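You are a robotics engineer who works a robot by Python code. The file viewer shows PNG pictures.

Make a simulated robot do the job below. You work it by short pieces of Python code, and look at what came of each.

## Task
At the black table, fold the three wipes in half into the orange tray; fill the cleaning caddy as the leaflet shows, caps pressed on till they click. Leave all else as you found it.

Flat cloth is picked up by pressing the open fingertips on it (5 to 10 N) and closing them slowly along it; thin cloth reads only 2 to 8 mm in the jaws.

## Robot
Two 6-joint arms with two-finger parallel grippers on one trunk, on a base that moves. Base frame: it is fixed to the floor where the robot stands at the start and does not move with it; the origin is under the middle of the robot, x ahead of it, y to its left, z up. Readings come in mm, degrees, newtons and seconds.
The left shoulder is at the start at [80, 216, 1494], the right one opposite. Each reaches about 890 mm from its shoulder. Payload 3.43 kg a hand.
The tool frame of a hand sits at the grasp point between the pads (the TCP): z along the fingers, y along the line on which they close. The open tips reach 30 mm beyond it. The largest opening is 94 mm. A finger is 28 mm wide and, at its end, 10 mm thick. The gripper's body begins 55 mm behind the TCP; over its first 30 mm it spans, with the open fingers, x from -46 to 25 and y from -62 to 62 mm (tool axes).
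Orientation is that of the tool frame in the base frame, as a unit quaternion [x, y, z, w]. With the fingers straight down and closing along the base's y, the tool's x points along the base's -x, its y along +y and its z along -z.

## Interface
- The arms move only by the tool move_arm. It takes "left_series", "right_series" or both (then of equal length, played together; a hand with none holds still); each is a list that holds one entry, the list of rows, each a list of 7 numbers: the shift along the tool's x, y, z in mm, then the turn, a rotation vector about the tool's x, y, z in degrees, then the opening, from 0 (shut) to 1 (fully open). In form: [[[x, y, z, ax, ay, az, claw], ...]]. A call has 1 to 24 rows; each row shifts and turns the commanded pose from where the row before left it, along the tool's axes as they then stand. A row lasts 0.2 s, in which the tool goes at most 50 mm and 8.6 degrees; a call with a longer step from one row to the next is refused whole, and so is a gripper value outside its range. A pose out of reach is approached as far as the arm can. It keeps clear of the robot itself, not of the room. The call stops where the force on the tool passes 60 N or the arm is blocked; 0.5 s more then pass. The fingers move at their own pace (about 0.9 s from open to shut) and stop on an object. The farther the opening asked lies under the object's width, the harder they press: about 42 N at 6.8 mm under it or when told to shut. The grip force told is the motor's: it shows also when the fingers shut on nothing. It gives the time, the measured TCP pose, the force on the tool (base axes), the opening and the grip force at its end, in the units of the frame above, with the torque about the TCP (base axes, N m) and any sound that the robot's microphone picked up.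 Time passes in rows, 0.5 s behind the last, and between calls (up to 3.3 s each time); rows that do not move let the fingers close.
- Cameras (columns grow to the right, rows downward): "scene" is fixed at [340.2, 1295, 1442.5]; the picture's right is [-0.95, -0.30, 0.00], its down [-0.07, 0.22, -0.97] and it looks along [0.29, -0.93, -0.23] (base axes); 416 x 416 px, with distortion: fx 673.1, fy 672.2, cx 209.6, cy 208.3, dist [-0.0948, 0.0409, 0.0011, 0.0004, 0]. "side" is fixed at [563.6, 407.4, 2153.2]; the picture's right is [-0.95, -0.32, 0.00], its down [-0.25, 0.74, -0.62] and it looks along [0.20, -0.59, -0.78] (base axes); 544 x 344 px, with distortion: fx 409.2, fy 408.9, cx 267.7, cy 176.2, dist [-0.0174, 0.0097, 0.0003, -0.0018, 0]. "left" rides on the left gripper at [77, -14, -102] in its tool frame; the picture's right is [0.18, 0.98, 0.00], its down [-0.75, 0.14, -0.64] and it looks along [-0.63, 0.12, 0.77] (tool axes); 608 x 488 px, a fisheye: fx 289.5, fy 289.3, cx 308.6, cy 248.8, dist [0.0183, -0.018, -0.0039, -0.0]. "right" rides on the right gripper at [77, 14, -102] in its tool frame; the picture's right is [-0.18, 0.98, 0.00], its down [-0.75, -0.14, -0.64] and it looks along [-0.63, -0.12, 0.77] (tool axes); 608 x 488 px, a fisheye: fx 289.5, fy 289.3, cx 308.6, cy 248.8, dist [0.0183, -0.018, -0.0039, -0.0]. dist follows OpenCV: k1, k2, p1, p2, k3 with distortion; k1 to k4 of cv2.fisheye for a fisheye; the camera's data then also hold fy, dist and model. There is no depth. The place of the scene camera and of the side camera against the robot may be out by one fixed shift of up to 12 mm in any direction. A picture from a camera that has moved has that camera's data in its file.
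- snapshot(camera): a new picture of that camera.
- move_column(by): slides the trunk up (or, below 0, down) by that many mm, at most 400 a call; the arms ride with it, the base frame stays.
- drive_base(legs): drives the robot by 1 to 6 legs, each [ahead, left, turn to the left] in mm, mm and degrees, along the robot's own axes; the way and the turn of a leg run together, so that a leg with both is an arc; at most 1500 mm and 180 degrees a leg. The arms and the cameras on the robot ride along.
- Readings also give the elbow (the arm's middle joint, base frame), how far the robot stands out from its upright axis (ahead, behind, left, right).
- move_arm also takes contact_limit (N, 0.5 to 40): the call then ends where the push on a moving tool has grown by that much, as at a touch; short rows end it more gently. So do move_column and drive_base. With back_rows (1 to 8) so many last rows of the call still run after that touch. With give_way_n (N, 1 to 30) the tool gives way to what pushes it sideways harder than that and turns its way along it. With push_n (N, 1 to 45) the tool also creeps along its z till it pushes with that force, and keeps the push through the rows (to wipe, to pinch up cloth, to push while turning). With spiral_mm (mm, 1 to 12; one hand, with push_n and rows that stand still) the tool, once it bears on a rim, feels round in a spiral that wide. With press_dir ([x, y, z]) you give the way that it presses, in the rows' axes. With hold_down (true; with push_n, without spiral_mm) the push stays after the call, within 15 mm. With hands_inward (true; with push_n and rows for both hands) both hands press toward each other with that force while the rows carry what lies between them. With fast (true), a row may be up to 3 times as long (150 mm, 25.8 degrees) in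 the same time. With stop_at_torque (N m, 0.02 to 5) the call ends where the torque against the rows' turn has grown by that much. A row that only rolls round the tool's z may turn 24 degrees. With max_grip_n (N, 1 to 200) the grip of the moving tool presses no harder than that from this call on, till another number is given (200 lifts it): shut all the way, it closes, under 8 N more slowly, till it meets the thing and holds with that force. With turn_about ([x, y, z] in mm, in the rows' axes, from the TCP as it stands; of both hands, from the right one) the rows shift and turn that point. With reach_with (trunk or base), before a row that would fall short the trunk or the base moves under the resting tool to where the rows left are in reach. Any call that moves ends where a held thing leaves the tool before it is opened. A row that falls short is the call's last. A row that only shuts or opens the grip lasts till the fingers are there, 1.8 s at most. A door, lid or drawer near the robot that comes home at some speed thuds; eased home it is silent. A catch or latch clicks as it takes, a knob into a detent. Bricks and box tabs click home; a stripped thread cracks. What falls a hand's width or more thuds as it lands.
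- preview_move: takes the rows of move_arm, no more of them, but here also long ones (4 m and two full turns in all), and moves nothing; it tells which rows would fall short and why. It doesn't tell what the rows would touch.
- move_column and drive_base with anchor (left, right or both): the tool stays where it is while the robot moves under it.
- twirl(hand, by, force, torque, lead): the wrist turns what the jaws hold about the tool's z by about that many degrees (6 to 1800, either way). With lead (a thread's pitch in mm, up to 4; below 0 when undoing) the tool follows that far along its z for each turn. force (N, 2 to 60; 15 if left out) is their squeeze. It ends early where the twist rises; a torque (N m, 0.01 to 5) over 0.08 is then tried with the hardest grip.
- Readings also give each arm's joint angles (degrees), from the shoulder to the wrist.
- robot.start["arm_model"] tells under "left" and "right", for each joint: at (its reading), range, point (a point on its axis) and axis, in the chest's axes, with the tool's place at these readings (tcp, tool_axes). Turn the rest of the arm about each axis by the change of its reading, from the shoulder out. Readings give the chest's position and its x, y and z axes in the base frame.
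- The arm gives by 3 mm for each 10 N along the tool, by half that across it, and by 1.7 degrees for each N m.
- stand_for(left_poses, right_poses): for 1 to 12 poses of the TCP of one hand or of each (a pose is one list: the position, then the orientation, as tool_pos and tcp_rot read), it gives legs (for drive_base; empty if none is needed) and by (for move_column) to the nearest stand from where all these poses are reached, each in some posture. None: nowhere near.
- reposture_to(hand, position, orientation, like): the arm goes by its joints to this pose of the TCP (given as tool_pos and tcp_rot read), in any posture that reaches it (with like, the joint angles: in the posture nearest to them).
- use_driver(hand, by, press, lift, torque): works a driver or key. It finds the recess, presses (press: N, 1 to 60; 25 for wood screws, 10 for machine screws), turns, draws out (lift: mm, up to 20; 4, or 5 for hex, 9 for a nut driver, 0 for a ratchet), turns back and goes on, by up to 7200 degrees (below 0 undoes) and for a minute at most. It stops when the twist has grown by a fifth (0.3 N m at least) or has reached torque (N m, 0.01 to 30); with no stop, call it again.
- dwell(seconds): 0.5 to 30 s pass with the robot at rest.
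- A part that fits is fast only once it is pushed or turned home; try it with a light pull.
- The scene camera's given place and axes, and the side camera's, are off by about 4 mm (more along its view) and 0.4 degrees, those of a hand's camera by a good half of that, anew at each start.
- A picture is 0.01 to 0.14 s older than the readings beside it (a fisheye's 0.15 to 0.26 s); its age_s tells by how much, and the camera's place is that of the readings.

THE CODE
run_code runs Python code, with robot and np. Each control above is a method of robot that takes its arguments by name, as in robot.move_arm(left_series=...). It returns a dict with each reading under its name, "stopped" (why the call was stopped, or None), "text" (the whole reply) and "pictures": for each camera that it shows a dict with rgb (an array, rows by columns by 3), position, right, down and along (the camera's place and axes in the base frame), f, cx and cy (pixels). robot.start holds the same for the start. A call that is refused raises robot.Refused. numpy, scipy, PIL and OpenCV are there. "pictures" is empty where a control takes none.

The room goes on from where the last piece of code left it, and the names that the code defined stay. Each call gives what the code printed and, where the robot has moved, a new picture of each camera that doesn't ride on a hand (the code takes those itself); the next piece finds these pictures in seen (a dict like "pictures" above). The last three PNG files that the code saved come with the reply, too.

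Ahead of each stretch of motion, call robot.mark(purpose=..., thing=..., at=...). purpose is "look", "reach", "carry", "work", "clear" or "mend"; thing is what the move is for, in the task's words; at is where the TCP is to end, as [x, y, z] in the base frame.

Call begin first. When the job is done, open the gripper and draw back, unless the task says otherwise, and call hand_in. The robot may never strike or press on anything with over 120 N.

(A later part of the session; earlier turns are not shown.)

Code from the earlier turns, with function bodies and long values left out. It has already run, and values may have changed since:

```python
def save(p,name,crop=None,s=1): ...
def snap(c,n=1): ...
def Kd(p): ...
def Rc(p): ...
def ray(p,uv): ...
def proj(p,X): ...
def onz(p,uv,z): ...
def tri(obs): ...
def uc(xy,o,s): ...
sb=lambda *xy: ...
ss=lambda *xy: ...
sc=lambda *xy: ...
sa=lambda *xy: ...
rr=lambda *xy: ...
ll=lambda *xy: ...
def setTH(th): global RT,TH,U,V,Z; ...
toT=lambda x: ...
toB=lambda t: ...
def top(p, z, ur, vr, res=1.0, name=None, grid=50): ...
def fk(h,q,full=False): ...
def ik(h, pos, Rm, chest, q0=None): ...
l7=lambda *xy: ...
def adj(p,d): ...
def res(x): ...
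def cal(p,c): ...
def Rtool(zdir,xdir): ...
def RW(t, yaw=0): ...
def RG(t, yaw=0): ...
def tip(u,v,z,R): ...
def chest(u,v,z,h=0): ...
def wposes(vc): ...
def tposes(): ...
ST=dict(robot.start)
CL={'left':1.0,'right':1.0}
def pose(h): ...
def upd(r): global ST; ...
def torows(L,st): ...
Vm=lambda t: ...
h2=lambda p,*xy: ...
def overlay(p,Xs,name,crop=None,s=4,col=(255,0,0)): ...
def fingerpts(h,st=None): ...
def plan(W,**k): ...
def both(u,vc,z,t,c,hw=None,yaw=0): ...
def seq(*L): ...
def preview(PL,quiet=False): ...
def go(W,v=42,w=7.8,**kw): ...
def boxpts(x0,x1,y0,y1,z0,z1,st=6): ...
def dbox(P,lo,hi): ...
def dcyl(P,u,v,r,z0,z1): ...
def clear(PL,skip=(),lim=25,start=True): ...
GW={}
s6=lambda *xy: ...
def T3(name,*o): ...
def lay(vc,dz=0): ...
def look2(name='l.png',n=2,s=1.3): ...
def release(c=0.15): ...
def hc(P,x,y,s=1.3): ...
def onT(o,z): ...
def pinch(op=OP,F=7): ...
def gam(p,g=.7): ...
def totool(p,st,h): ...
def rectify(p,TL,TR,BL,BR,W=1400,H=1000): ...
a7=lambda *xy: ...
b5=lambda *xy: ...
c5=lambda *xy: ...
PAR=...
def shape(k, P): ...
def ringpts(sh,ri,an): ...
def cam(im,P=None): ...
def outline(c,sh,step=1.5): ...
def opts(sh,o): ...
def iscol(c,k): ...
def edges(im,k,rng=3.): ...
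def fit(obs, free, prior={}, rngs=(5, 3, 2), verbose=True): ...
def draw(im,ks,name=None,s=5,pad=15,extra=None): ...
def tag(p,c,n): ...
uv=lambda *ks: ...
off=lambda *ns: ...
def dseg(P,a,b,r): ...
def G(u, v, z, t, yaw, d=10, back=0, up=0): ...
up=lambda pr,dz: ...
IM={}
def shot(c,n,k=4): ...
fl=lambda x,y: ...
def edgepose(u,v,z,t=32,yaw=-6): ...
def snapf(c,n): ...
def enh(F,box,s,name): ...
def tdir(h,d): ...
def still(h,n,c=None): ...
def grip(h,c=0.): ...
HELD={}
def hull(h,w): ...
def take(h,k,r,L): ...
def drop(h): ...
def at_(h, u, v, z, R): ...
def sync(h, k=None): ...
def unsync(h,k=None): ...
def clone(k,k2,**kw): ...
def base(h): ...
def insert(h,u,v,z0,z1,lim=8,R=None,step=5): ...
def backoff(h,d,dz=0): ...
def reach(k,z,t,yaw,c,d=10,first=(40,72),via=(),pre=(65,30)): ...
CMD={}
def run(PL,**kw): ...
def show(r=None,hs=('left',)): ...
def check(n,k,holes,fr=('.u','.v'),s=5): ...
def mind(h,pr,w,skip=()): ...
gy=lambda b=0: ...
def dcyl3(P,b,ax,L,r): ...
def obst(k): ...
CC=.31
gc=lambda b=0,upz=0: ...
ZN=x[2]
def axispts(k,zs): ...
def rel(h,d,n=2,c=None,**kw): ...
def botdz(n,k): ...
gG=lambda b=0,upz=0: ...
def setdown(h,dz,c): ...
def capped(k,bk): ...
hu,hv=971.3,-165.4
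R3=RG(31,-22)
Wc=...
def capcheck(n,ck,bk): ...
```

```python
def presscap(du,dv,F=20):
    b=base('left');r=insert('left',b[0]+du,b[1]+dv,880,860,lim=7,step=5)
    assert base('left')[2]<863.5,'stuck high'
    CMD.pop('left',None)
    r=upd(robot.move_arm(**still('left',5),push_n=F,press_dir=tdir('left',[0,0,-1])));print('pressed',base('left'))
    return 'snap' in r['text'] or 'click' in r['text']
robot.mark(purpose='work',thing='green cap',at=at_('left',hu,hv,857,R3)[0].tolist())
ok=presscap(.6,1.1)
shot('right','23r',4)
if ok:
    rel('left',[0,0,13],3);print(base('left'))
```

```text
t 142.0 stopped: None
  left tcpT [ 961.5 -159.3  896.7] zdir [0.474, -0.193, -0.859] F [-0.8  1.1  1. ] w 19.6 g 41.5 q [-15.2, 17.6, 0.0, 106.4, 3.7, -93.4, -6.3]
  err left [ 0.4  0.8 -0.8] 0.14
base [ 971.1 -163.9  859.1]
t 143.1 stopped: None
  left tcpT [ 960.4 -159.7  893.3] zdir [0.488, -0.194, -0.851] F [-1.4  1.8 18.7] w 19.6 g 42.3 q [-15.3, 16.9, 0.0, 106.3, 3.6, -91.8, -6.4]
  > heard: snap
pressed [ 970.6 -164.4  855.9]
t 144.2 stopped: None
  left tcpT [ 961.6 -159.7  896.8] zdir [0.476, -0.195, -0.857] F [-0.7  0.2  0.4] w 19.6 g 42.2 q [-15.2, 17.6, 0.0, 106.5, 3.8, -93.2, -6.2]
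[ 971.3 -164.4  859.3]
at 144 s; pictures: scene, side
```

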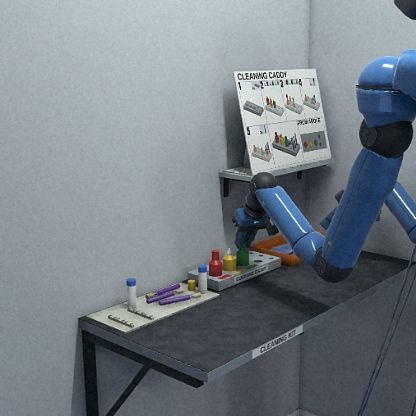

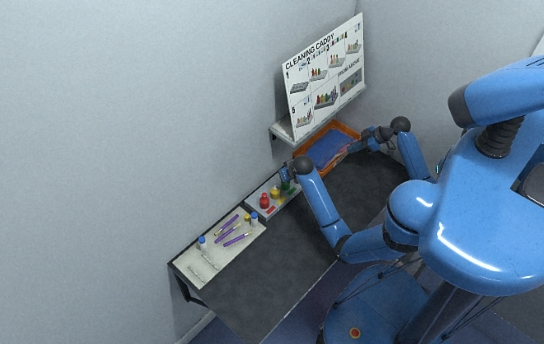

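```python
shot('right','24r',4);sync('left')
for n in['22r','23r','24r']:print(n,botdz(n,'botG'))
draw(IM['24r'],['capG','botG'],'b.png',10,pad=30);
```

```text
22r (970.9, 0.0)
23r (970.6, 0.1)
24r (971.2, 2.9)
crop 385 115 s 8
at 144 s; pictures: b.png
```

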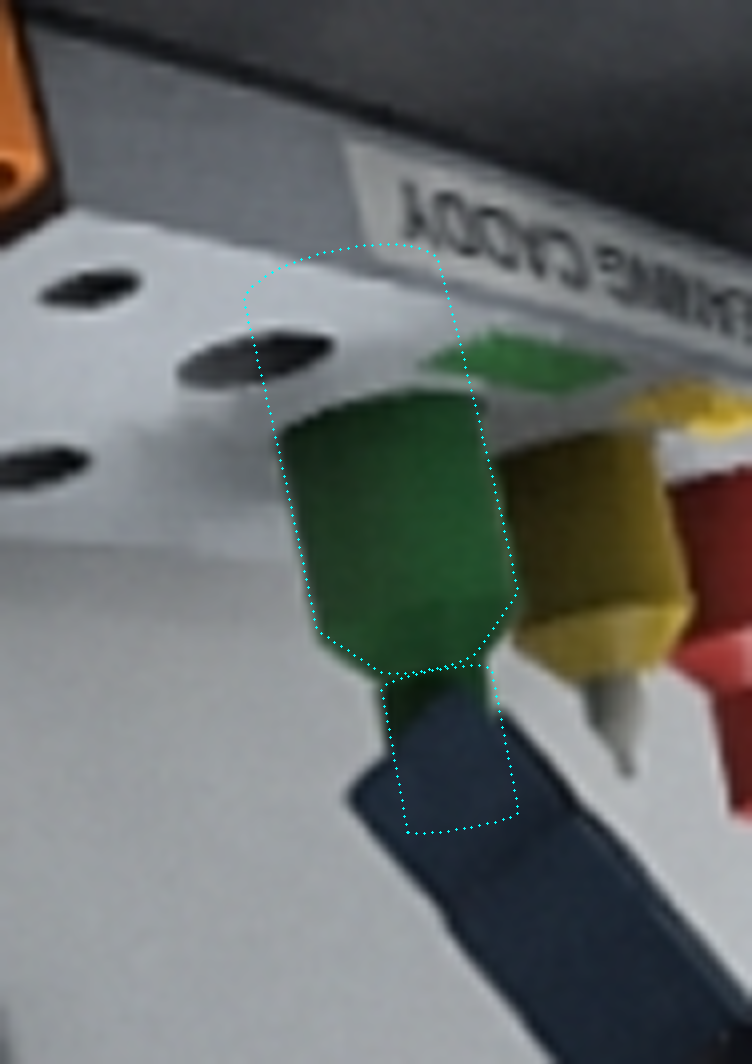

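```python
capped('capG','botG');CL['left']=CC
gY=lambda upz=0,t=10:G(PAR['capY.u'],PAR['capY.v'],804,t,0,8,up=upz)
print(PAR['capY.u'],PAR['capY.v'],PAR['stk1.u'],PAR['stk1.v'])
Wg={'left':[backoff('left',28,2)+(CC,),(toB([935,-110,938]),RG(29,-15),CC),(toB([962,-10,932]),RG(22,-4),CC),gY(90,16)+(CC,),gY(50,10)+(CC,),gY(22)+(CC,)]}
PL=plan(Wg,v=36);clear(PL,lim=20);ok=preview(PL);CL['left']=0;print(mind('left',gY(),29,skip=('capY','mat','table')))
if ok:
    robot.mark(purpose='clear',thing='green cap',at=Wg['left'][0][0].tolist())
    setdown('left',2.5,CC)
    robot.mark(purpose='reach',thing='yellow cap',at=gY()[0].tolist())
    go(Wg,v=36)
```

```text
985.581173000506 42.00196530186942 945.8057203030669 39.474365128206415
clearance {('left', 'botG'): (2.5, 0.0), ('left', 'botY'): (16.2, 0.0), ('left', 'botR'): (15.4, 5.7), ('left', 'stk1'): (10.8, 10.0), ('left', 'capY'): (7.8, 10.0), ('left', 'caddy'): (17.8, 10.0)}
10 rows; every row is in reach
(6.8, 'brB')
t 145.0 stopped: None
  left tcpT [ 961.7 -159.6  894.7] zdir [0.476, -0.195, -0.857] F [-0.3  0.3  1.7] w 29.6 g 0.2 q [-15.2, 17.4, 0.0, 106.3, 3.8, -92.9, -6.3]
t 147.6 stopped: None
  left tcpT [980.6  41.5 847. ] zdir [0.173, 0.002, -0.985] F [0.  0.7 0.5] w 29.6 g 0.0 q [5.6, 26.3, 0.0, 88.2, 1.0, -104.5, -5.4]
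  err left [-1.2 -0.5 -0.7] 0.26
at 148 s; pictures: scene, side
```

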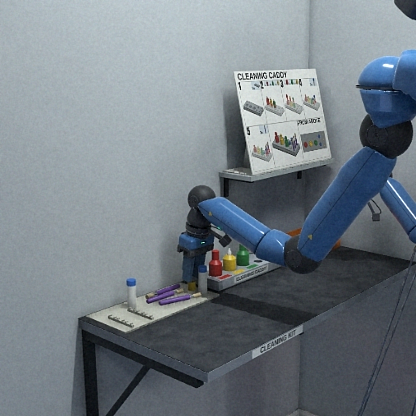

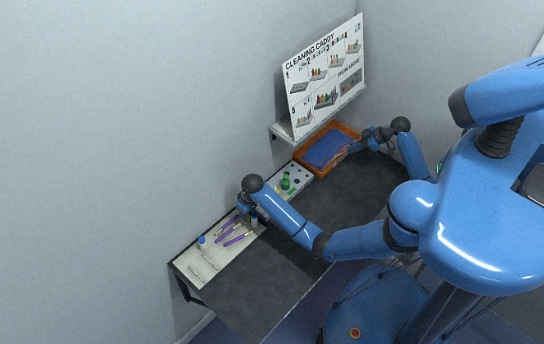

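```python
shot('left','25l',6);ks=['capY','stk1','brB','brC']
draw(IM['25l'],ks,'a.png',5);save(IM['25l'],'l.png',s=2)
```

```text
crop 268 133 s 5
at 148 s; pictures: a.png, l.png
```

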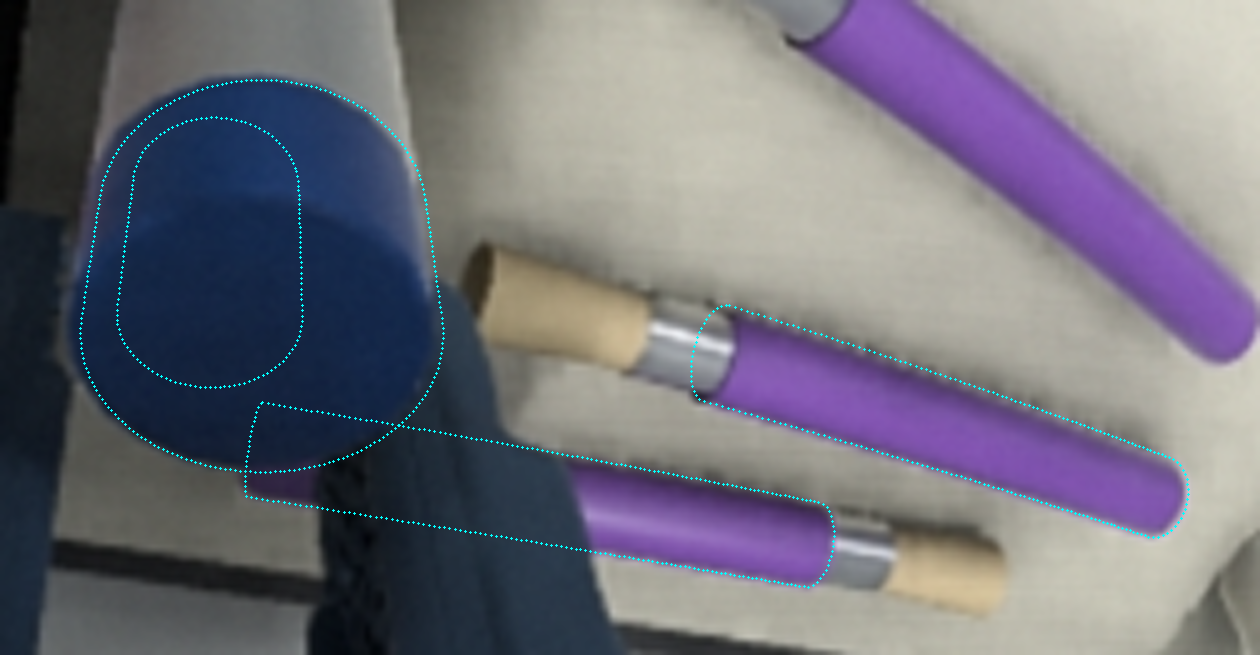

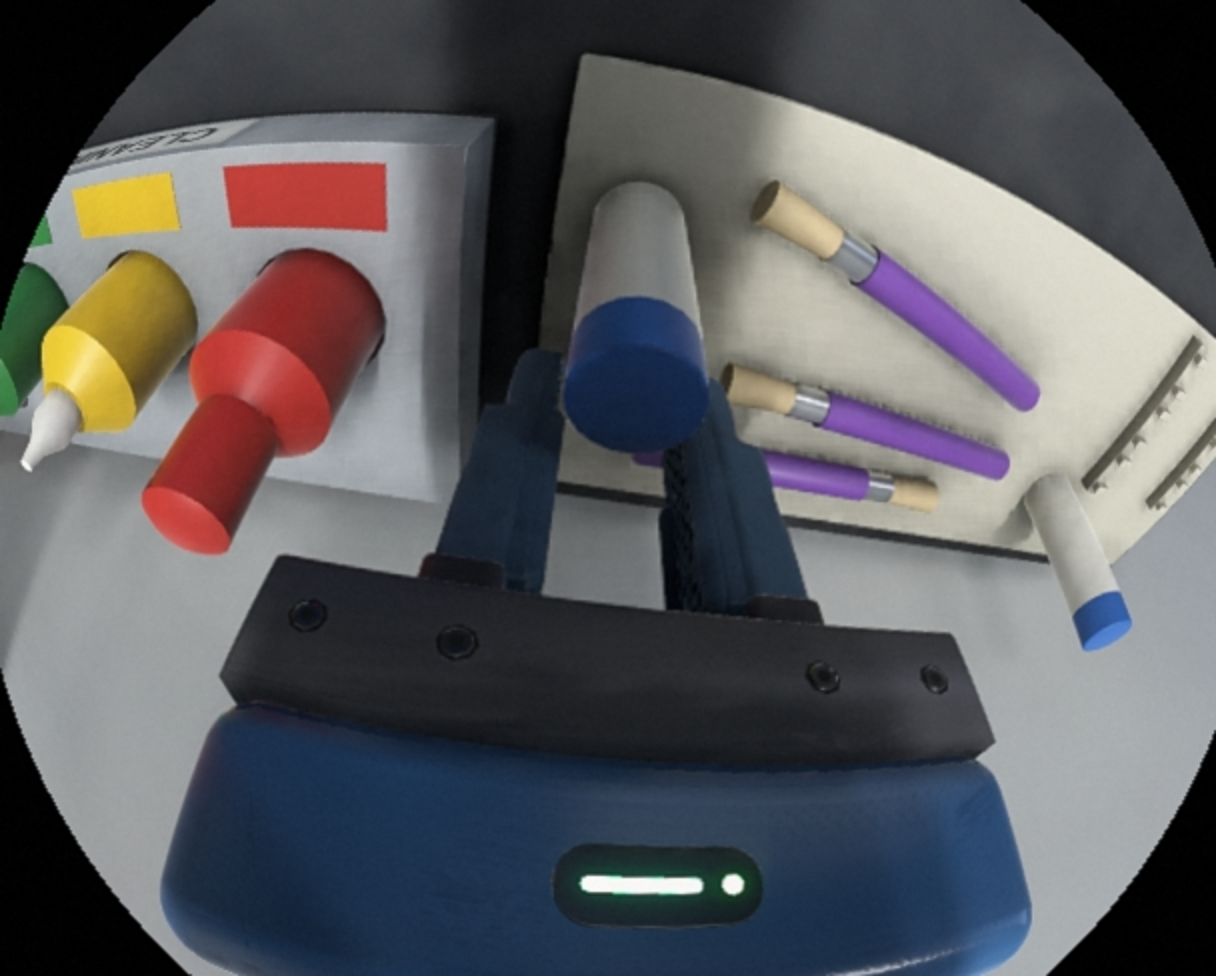

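```python
PAR['capY.v']=41.6
go({'left':[gY()+(CC,)]},v=10);grip('left');GW['left']=20.3
assert 18.5<ST['left_grip_width']<21.5
take('left','capY',10.2,25.4);HELD['left']['b'][1]=-0.7
R3=RG(10,0);hu,hv=971.4,-102.8
robot.mark(purpose='carry',thing='yellow cap',at=at_('left',hu,hv,857,R3)[0].tolist())
upd(robot.move_column(by=55));print(ST['chest position'])
Wc={'left':[at_('left',987,38,880,R3)+(0.,),at_('left',984,-10,897,R3)+(0.,),at_('left',976,-80,897,R3)+(0.,),at_('left',hu,hv,ZN+8,R3)+(0.,)]}
clear(plan(Wc,v=30),lim=30,skip=('mat','table'));preview(plan(Wc,v=30))
```

```text
t 148.6 stopped: None
  left tcpT [982.1  42.3 825.4] zdir [0.171, 0.001, -0.985] F [-0.5  0.1  2.2] w 29.6 g 0.1 q [5.6, 25.6, 0.0, 85.3, 1.0, -101.0, -5.5]
  err left [ 0.3  0.7 -0.3] 0.3
t 149.6 stopped: None
  left tcpT [981.9  41.9 825.7] zdir [0.171, 0.001, -0.985] F [-0.8  0.8  0.7] w 19.6 g 42.0 q [5.6, 25.5, 0.0, 85.4, 1.0, -101.0, -5.5]
in hand: base [ 3.4 -0.4 40.7] axis [-0.2  0.  -1. ]
t 150.9 stopped: None
  left tcpT [981.7  42.1 880.2] zdir [0.171, 0.001, -0.985] F [-0.9 -0.1  1.3] w 19.6 g 42.1 q [5.6, 25.5, 0.0, 85.4, 1.0, -101.0, -5.5]
[242.8, -360.1, 1314.9]
clearance {('left', 'stk1'): (14.0, 0.0), ('left', 'botR'): (13.0, 5.3), ('left', 'botY'): (2.8, 8.0), ('left', 'shelf'): (17.4, 8.0)}
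8 rows; every row is in reach
at 151 s; pictures: scene, side
```

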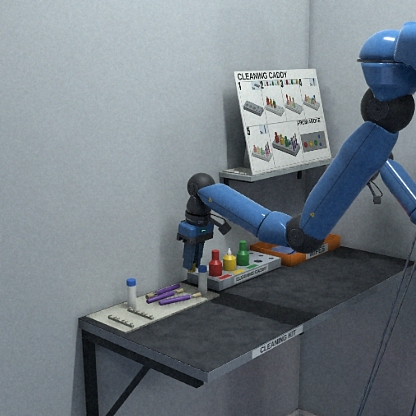

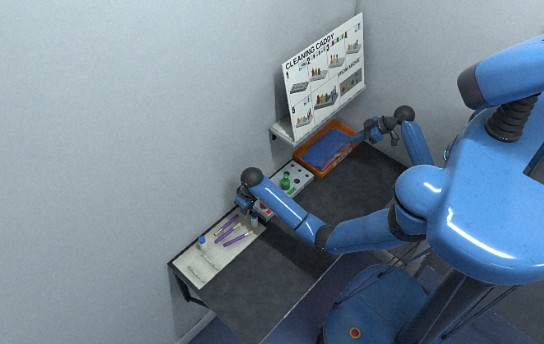

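```python
go(Wc,v=30)
```

```text
t 152.9 stopped: None
  left tcpT [ 966.8 -102.4  925.9] zdir [0.172, -0.002, -0.985] F [-0.3  0.3  1.2] w 19.6 g 42.2 q [-11.2, 26.5, 0.0, 92.4, -1.9, -109.1, 9.8]
  err left [-0.8 -0.3  0.4] 0.36
at 153 s; pictures: scene, side
```

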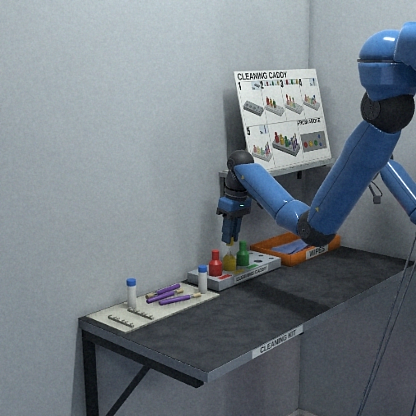

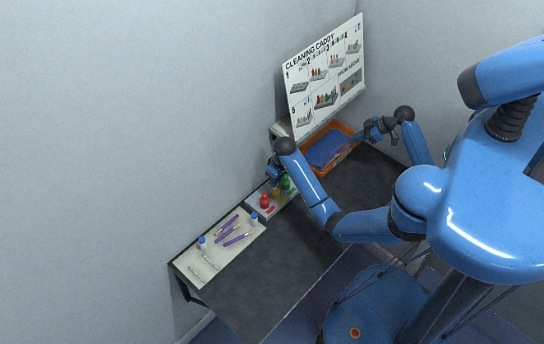

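```python
PAR['botY.v']=-102.9;capcheck('26','capY','botY')
```

```text
[ 970.5 -103.1  885.2]
crop 266 81 s 6
crop 416 105 s 10
at 153 s; pictures: a.png, b.png
```

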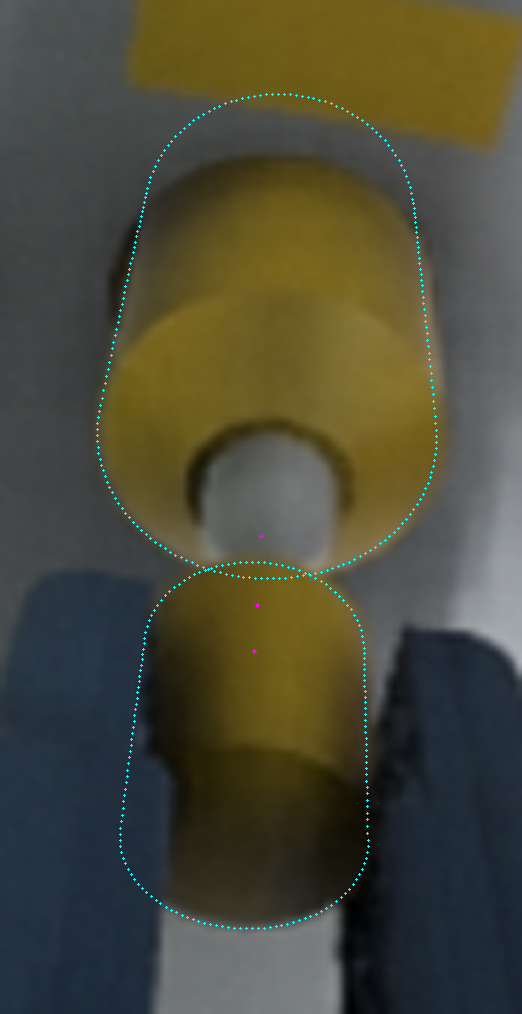

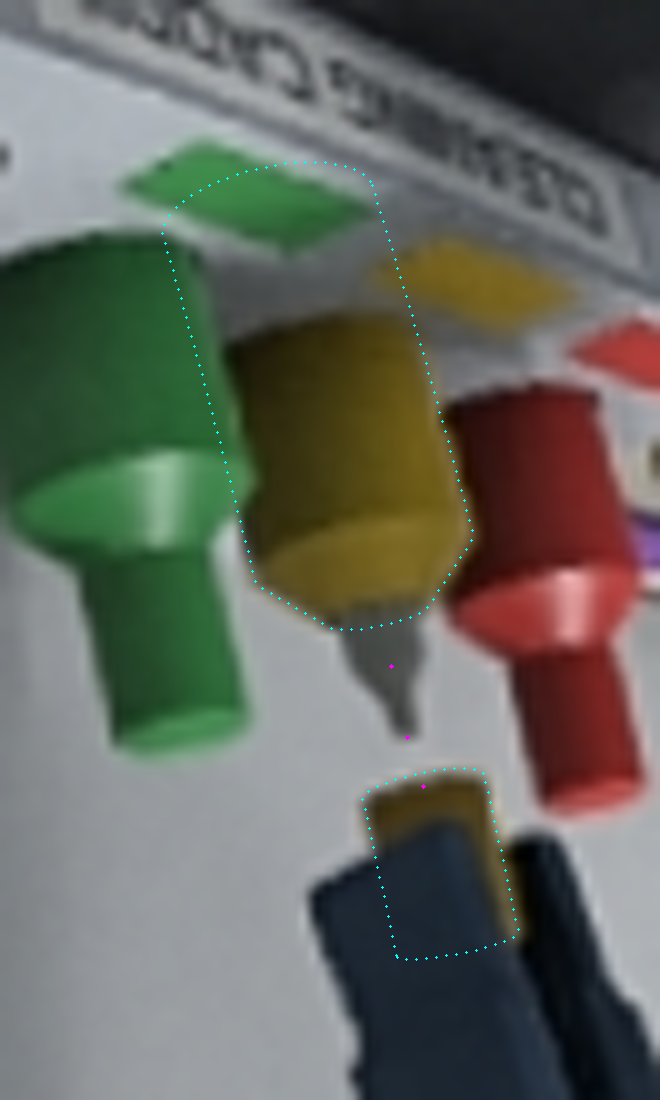

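```python
robot.mark(purpose='work',thing='yellow cap',at=at_('left',hu,hv,857,R3)[0].tolist())
ok=presscap(1.2,.6)
shot('right','27r',4)
if ok:
    rel('left',[0,0,13.5],3);print(base('left'))
```

```text
t 154.5 stopped: None
  left tcpT [ 968.  -101.3  901.1] zdir [0.172, -0.002, -0.985] F [0.2 0.7 2.1] w 19.6 g 41.8 q [-11.0, 25.2, 0.0, 89.7, -1.8, -105.1, 9.8]
  err left [-0.   0.5  0.4] 0.0
base [ 971.7 -102.   860.4]
t 155.7 stopped: None
  left tcpT [ 968.3 -102.   896.4] zdir [0.183, 0.001, -0.983] F [-1.   0.4 18.9] w 19.6 g 42.3 q [-11.1, 25.0, 0.0, 88.8, -2.0, -103.6, 9.8]
  > heard: snap
pressed [ 972.5 -102.6  855.7]
t 156.8 stopped: None
  left tcpT [ 967.9 -101.9  900. ] zdir [0.172, -0.002, -0.985] F [-0.   0.1 -0.1] w 19.6 g 42.4 q [-11.1, 25.2, 0.0, 89.6, -1.8, -105.0, 9.8]
[ 971.6 -102.6  859.3]
at 157 s; pictures: scene, side
```

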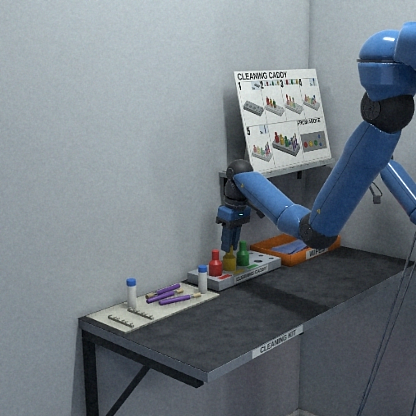

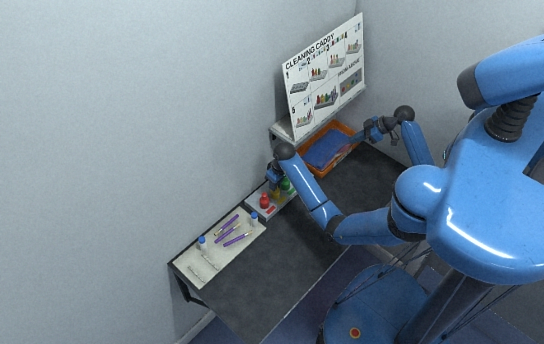

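```python
shot('right','28r',4);sync('left')
for n in['26r','27r','28r']:print(n,botdz(n,'botY'))
draw(IM['28r'],['capY','botY'],'b.png',10,pad=30);
H_=HELD.pop('left')
for k in['stk1','stk2']:
    for t in(30,40):print(k,t,[(y,)+min(mind('left',G(PAR[k+'.u'],PAR[k+'.v'],836,t,y,10,back=b),33,skip=(k,'mat','table')) for b in(0,20,45)) for y in(-30,-15,0,15,30)])
for k in['hT1','hT2']:
    for t in(30,40):print(k,t,[(y,)+min(mind('left',G(PAR[k+'.u'],PAR[k+'.v'],836,t,y,10,up=b),30,skip=('caddy',)) for b in(0,20,42)) for y in(-15,0,10,20,30,45)])
HELD['left']=H_
```

```text
26r (971.1, 0.6)
27r (971.4, 0.4)
28r (971.4, 3.3)
crop 401 90 s 8
stk1 30 [(-30, 20.7, 'caddy'), (-15, 17.8, 'caddy'), (0, 15.4, 'caddy'), (15, 14.6, 'caddy'), (30, 15.4, 'caddy')]
stk1 40 [(-30, 19.8, 'caddy'), (-15, 16.7, 'caddy'), (0, 14.9, 'caddy'), (15, 14.7, 'caddy'), (30, 16.1, 'caddy')]
stk2 30 [(-30, 26.5, 'rests'), (-15, 26.3, 'rests'), (0, 26.3, 'rests'), (15, 26.3, 'rests'), (30, 26.3, 'rests')]
stk2 40 [(-30, 25.9, 'rests'), (-15, 25.4, 'rests'), (0, 25.3, 'rests'), (15, 25.3, 'rests'), (30, 25.3, 'rests')]
hT1 30 [(-15, 8.3, 'botG'), (0, 9.8, 'botG'), (10, 7.4, 'botG'), (20, 6.8, 'botG'), (30, 8.3, 'botG'), (45, 13.3, 'botG')]
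hT1 40 [(-15, 8.6, 'botG'), (0, 9.8, 'botG'), (10, 7.4, 'botG'), (20, 6.8, 'botG'), (30, 8.2, 'botG'), (45, 13.3, 'botG')]
hT2 30 [(-15, -8.6, 'shelf'), (0, -6.2, 'shelf'), (10, -7.7, 'shelf'), (20, -9.2, 'shelf'), (30, -15.3, 'shelf'), (45, -25.4, 'shelf')]
hT2 40 [(-15, -0.2, 'botG'), (0, 6.2, 'botG'), (10, 11.1, 'botG'), (20, 15.4, 'botG'), (30, 9.2, 'shelf'), (45, -4.3, 'shelf')]
at 157 s; pictures: b.png
```

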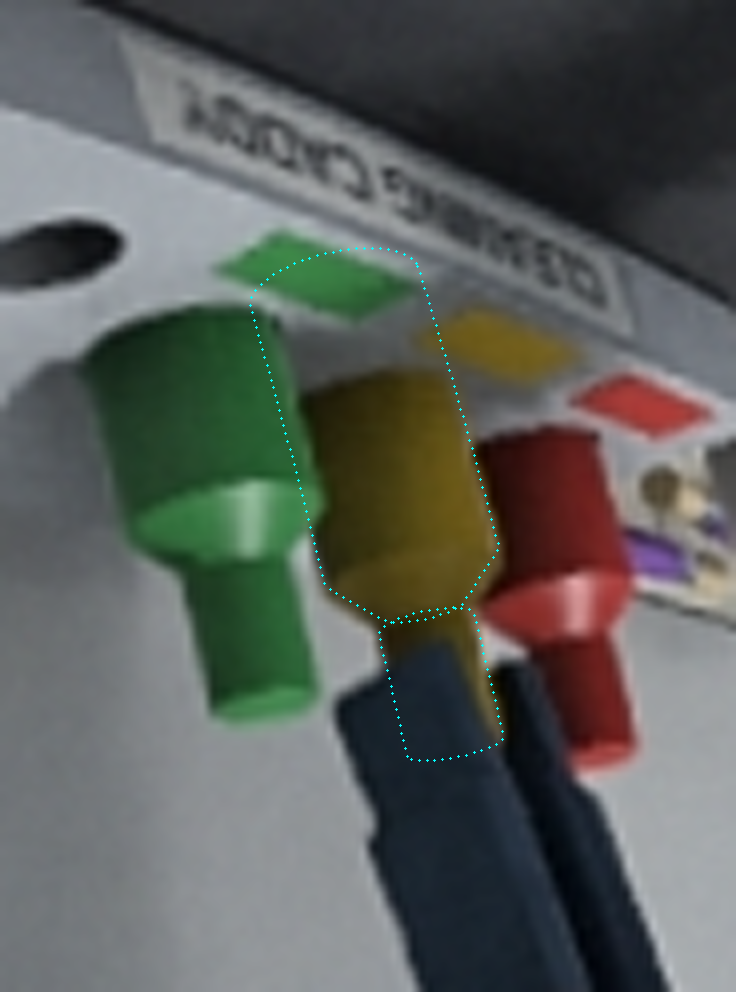

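```python
capped('capY','botY');CL['left']=CC;CS=.36;ZS=833
PAR['stk1.v']=39.0
gs=lambda b=0:G(PAR['stk1.u'],PAR['stk1.v'],ZS,42,0,10,back=b)
Wg={'left':[backoff('left',14,8)+(CC,),(toB([935,-85,925]),RG(20,0),CC),(toB([893,0,908]),RG(36,0),CS),gs(52)+(CS,),gs(25)+(CS,),gs()+(CS,)]}
PL=plan(Wg,v=32);clear(PL,lim=20);ok=preview(PL);CL['left']=0
if ok:
    robot.mark(purpose='clear',thing='yellow cap',at=Wg['left'][0][0].tolist())
    setdown('left',2.7,CC)
    robot.mark(purpose='reach',thing='glue stick',at=gs()[0].tolist())
    go(Wg,v=32);grip('left');GW['left']=23.4
```

```text
clearance {('left', 'botY'): (3.3, 0.7), ('left', 'stk1'): (4.9, 8.7), ('left', 'caddy'): (12.8, 10.0)}
10 rows; every row is in reach
t 157.7 stopped: None
  left tcpT [ 968.6 -101.7  898.1] zdir [0.172, -0.002, -0.985] F [-1.   0.3  1.2] w 29.4 g 0.0 q [-11.1, 25.2, 0.0, 89.2, -1.8, -104.6, 9.8]
t 160.2 stopped: None
  left tcpT [931.9  38.9 847.6] zdir [0.669, 0.002, -0.743] F [-0.5  0.6  2.2] w 33.4 g 0.0 q [7.6, -0.7, 0.0, 106.0, 5.8, -63.6, -8.6]
  err left [-0.5 -0.1 -0.3] 0.11
t 160.9 stopped: None
  left tcpT [932.   38.9 847.1] zdir [0.669, 0.001, -0.743] F [-0.3  0.3  2. ] w 24.5 g 41.5 q [7.6, -0.7, 0.0, 105.9, 5.8, -63.5, -8.6]
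at 161 s; pictures: scene, side
```

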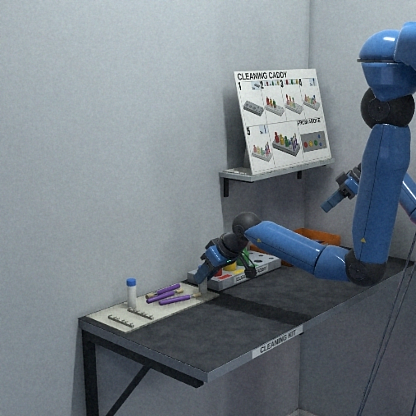

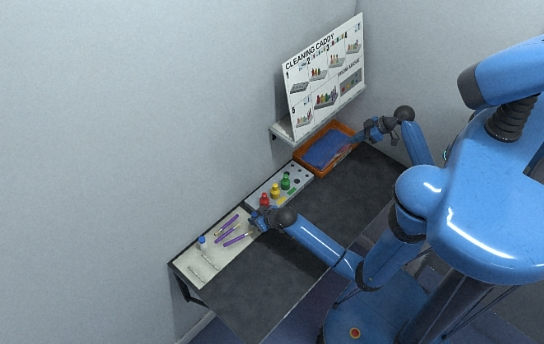

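```python
shot('left','29l',6)
take('left','stk1',11.7,76);HELD['left']['b'][1]=-0.7;sync('left')
def circ(k,r,z,n=40):
    b,ax,_,_=shape(k,PAR);a=np.linspace(0,2*np.pi,n,endpoint=False);e1=np.cross(ax,[0,1,0]);e1/=np.linalg.norm(e1);e2=np.cross(ax,e1);return toB(b+z*ax+r*(np.cos(a)[:,None]*e1+np.sin(a)[:,None]*e2))
draw(IM['29l'],['stk1'],'a.png',4,pad=170,extra=circ('stk1',11.5,0))
R4=RG(42,18);hu,hv=PAR['hT2.u'],PAR['hT2.v']
Wc={'left':[at_('left',941,38,805,RG(42,0))+(0.,),at_('left',905,5,828,RG(42,2))+(0.,),at_('left',893,-110,834,RG(42,8))+(0.,),at_('left',915,-215,833,RG(42,16))+(0.,),at_('left',965,-226,829,R4)+(0.,),at_('left',hu,hv,822,R4)+(0.,)]}
clear(plan(Wc,v=38),lim=25,skip=('mat','table'));preview(plan(Wc,v=38))
```

```text
in hand: base [31.3 -0.  55.4] axis [-0.7  0.  -0.7]
crop 105 69 s 2
clearance {('left', 'caddy'): (10.0, 12.0), ('left', 'brA'): (14.7, 0.3), ('left', 'botG'): (21.9, 10.7)}
12 rows; every row is in reach
at 161 s; pictures: scene, side, a.png
```

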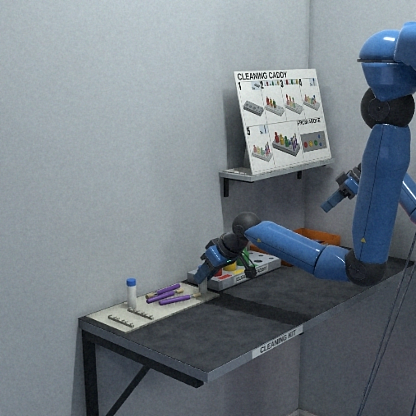

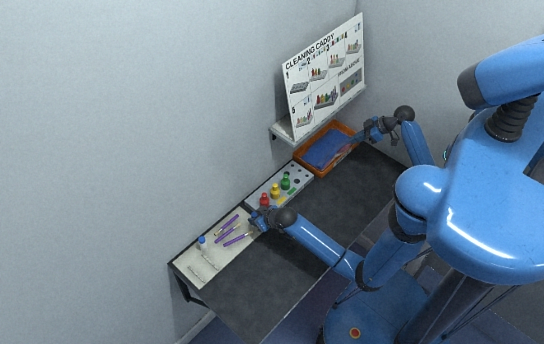

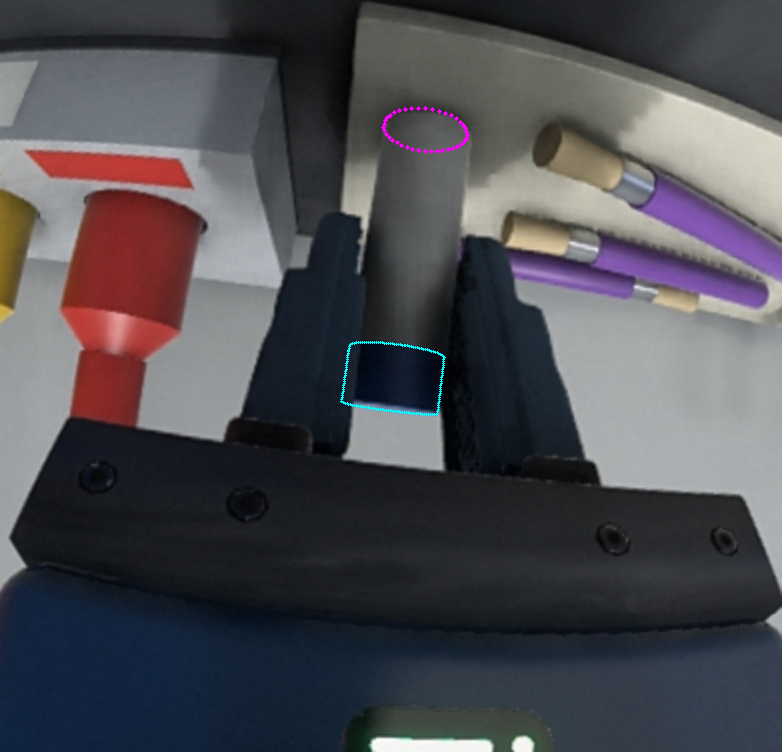

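```python
robot.mark(purpose='carry',thing='glue stick',at=at_('left',hu,hv,785,R4)[0].tolist())
go(Wc,v=38)
```

```text
t 163.8 stopped: None
  left tcpT [ 998.6 -222.5  884.8] zdir [0.638, 0.204, -0.743] F [-0.7 -0.1  1. ] w 24.3 g 41.8 q [-31.7, 22.5, 0.0, 81.9, -31.5, -76.1, 49.5]
  err left [ 0.2 -0.1  0.7] 0.3
at 164 s; pictures: scene, side
```

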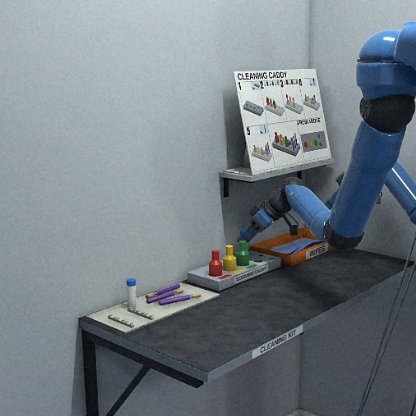

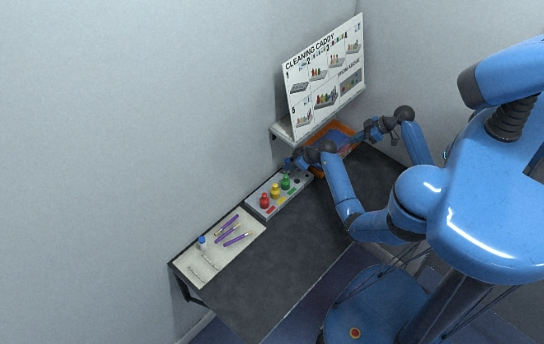

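```python
def stkcheck(n,k,hole,holes,r=11.5):
    shot('left',n+'l',8);shot('right',n+'r',8);sync('left');print(base('left'))
    for c in'lr':
        fit([(IM[n+c],holes)],off(n+c),{x:(0,.8) for x in off(n+c)},rngs=(3,2))
    ex=np.vstack([circ(k,r,0,30),circ(k,r,25,30)])
    for c,nm in(('l','a.png'),('r','b.png')):
        im=dict(IM[n+c]);im['rgb']=gam(im,.6)['rgb'];draw(im,[hole],nm,10,pad=45 if c=='l' else 35,extra=ex)
stkcheck('30','stk1','hT2',['hT1','hT2','hB1','hB2','hB3'])
```

```text
[1012.1 -219.1  822.7]
30l:hT1(n109,0.11) 30l:hT2(n13,0.45)
{'30l.o0': 1.23, '30l.o1': 0.01, '30l.o2': -0.46}
30r:hT1(n30,0.11) 30r:hT2(n6,0.18)
{'30r.o0': -0.15, '30r.o1': -0.19, '30r.o2': -0.29}
crop 253 59 s 9
crop 335 99 s 10
at 164 s; pictures: a.png, b.png
```

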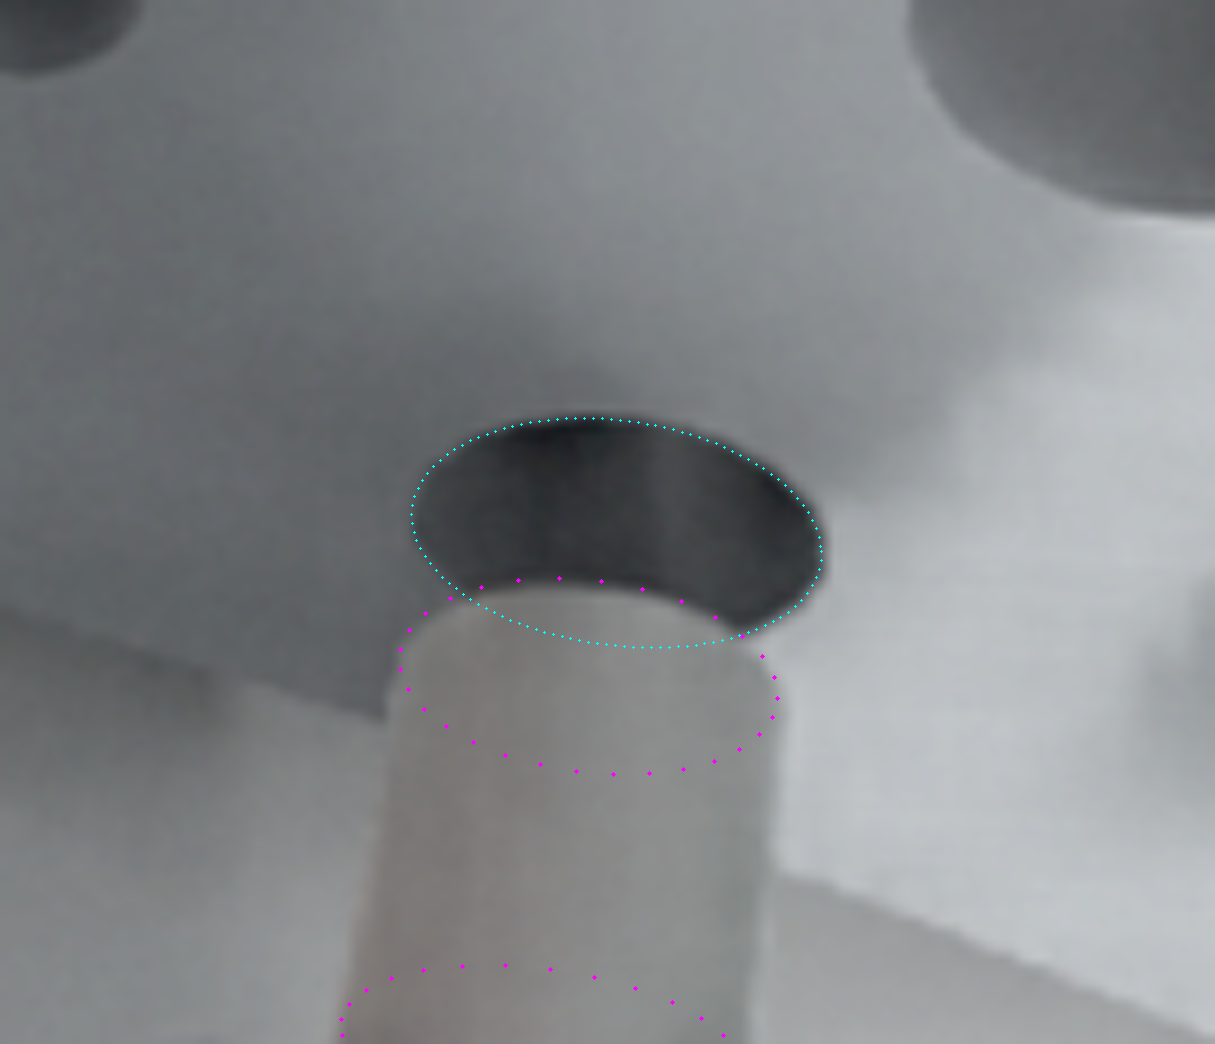

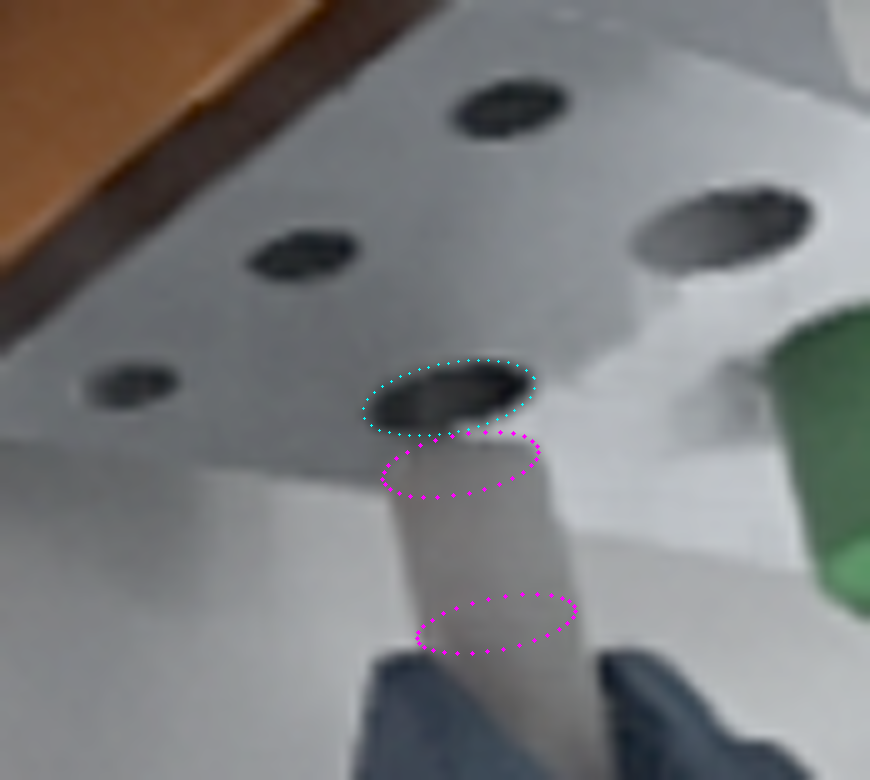

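```python
b=base('left');insert('left',b[0]-.8,b[1]+.4,817,782.5,lim=7)
```

```text
t 165.6 stopped: None
  left tcpT [ 998.3 -221.4  845.9] zdir [0.638, 0.207, -0.741] F [0.5 1.5 3.9] w 24.3 g 41.9 q [-31.7, 21.8, 0.0, 75.8, -32.7, -70.3, 53.2]
  err left [0.4 0.6 1.3] 0.2
base [1011.8 -217.9  783.8]
at 166 s; pictures: scene, side
```

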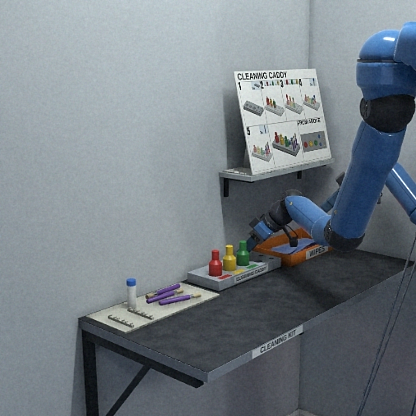

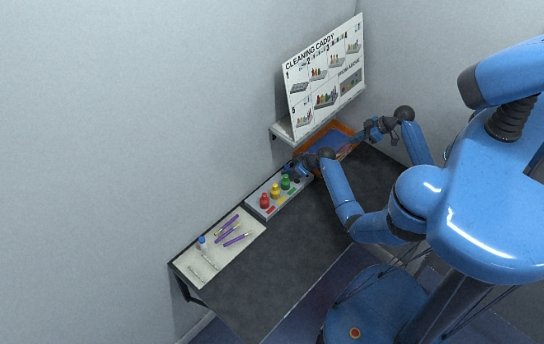

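```python
PAR.update({'stk1.u':PAR['hT2.u'],'stk1.v':PAR['hT2.v'],'stk1.dz':0.,'stk1.a':0.,'stk1.b':0.});drop('left')
PAR['stk2.u'],PAR['stk2.v']=1009.2,240.8
CL['left']=CS;gs=lambda b=0:G(PAR['stk2.u'],PAR['stk2.v'],ZS+.5,42,10,10,back=b)
Wg={'left':[backoff('left',40,0)+(CS,),(toB([925,-225,905]),RG(42,16),CS),(toB([893,-120,908]),RG(42,12),CS),(toB([895,40,905]),RG(42,10),CS),(toB([935,200,900]),RG(42,10),CS),gs(45)+(CS,),gs(22)+(CS,),gs()+(CS,)]}
PL=plan(Wg);clear(PL,lim=20);ok=preview(PL);CL['left']=0
assert ok
robot.mark(purpose='clear',thing='glue stick',at=Wg['left'][1][0].tolist())
grip('left',CS)
robot.mark(purpose='reach',thing='second glue stick',at=gs()[0].tolist())
go(Wg);grip('left');GW['left']=24.3
assert 23<ST['left_grip_width']<25.5
take('left','stk2',12,76);HELD['left']['b'][1]=-0.7
R4=RG(42,0);hu,hv=PAR['hT1.u'],PAR['hT1.v']
Wc={'left':[at_('left',1006,240,806,RG(42,10))+(0.,),at_('left',965,200,828,RG(42,9))+(0.,),at_('left',900,30,834,RG(42,5))+(0.,),at_('left',893,-130,834,RG(42,1))+(0.,),at_('left',915,-208,831,R4)+(0.,),at_('left',hu,hv,822,R4)+(0.,)]}
clear(plan(Wc),lim=25,skip=('mat','table'));preview(plan(Wc))
```

```text
clearance {('left', 'caddy'): (2.2, 0.0), ('left', 'botG'): (11.2, 0.0), ('left', 'stk1'): (3.2, 0.0), ('left', 'stk2'): (4.8, 15.7)}
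17 rows; every row is in reach
t 166.4 stopped: None
  left tcpT [ 998.  -221.5  844.3] zdir [0.64, 0.208, -0.74] F [-0.7  1.9  2.1] w 34.4 g 0.1 q [-31.7, 21.8, 0.0, 75.6, -32.8, -70.1, 53.4]
t 170.4 stopped: None
  left tcpT [996.  238.9 849.1] zdir [0.659, 0.118, -0.743] F [-0.2  0.8  2.7] w 34.4 g 0.1 q [28.3, 18.4, 0.0, 81.6, 14.2, -60.2, -21.3]
  err left [-0.   0.4  0.7] 0.13
t 171.2 stopped: None
  left tcpT [996.4 238.7 849.4] zdir [0.659, 0.118, -0.743] F [0.  1.1 2.8] w 24.9 g 42.0 q [28.3, 18.4, 0.0, 81.7, 14.2, -60.2, -21.2]
in hand: base [33.5 -0.3 56.5] axis [-0.7  0.  -0.7]
clearance {('left', 'rests'): (-0.6, 0.0), ('left', 'caddy'): (10.0, 15.0), ('left', 'botG'): (18.5, 15.0)}
15 rows; every row is in reach
at 171 s; pictures: scene, side
```

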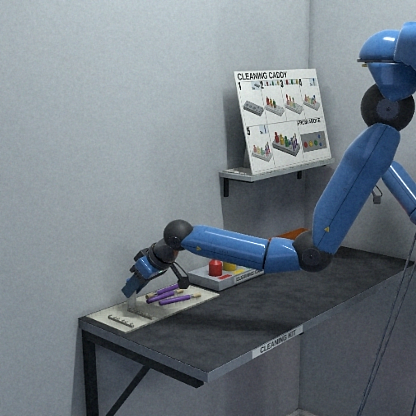

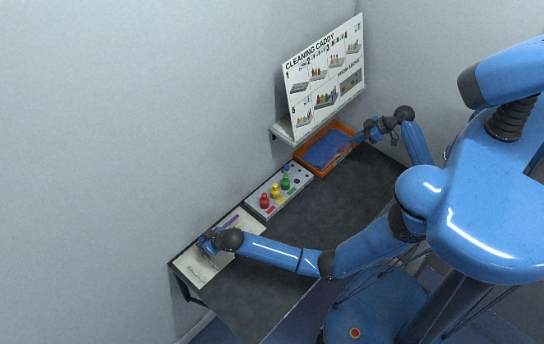

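```python
Wc['left'][0]=at_('left',1008.5,239,808,RG(42,10))+(0.,)
robot.mark(purpose='carry',thing='second glue stick',at=at_('left',hu,hv,785,R4)[0].tolist())
go(Wc)
```

```text
t 174.7 stopped: None
  left tcpT [ 943.4 -217.8  885.8] zdir [0.67, 0.002, -0.742] F [-1.5  0.7  0.9] w 24.7 g 41.9 q [-30.6, 10.4, 0.0, 99.5, -20.7, -73.0, 29.8]
  err left [ 0.7  0.2 -0.6] 0.15
at 175 s; pictures: scene, side
```

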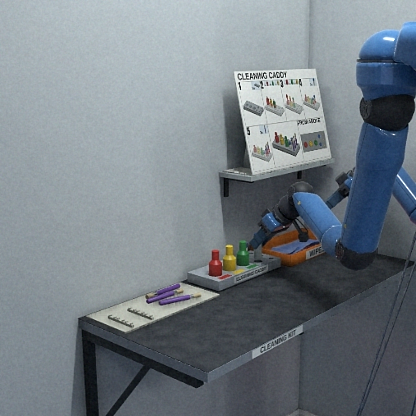

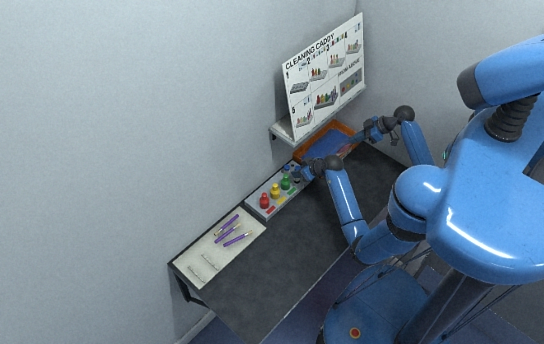

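```python
_iscol=iscol
stkcheck('31','stk2','hT1',['hT1','hB1','hB2','hB3'],r=12.)
```

```text
[ 956.4 -218.4  821.4]
31l:hB1(n14,0.07) 31l:hB2(n36,0.19) 31l:hB3(n29,0.07)
{'31l.o0': 0.22, '31l.o1': -0.78, '31l.o2': -0.39}
31r:hB2(n18,0.10) 31r:hB3(n17,0.06)
{'31r.o0': 0.13, '31r.o1': -0.69, '31r.o2': -0.58}
crop 253 57 s 9
crop 362 82 s 10
at 175 s; pictures: a.png, b.png
```

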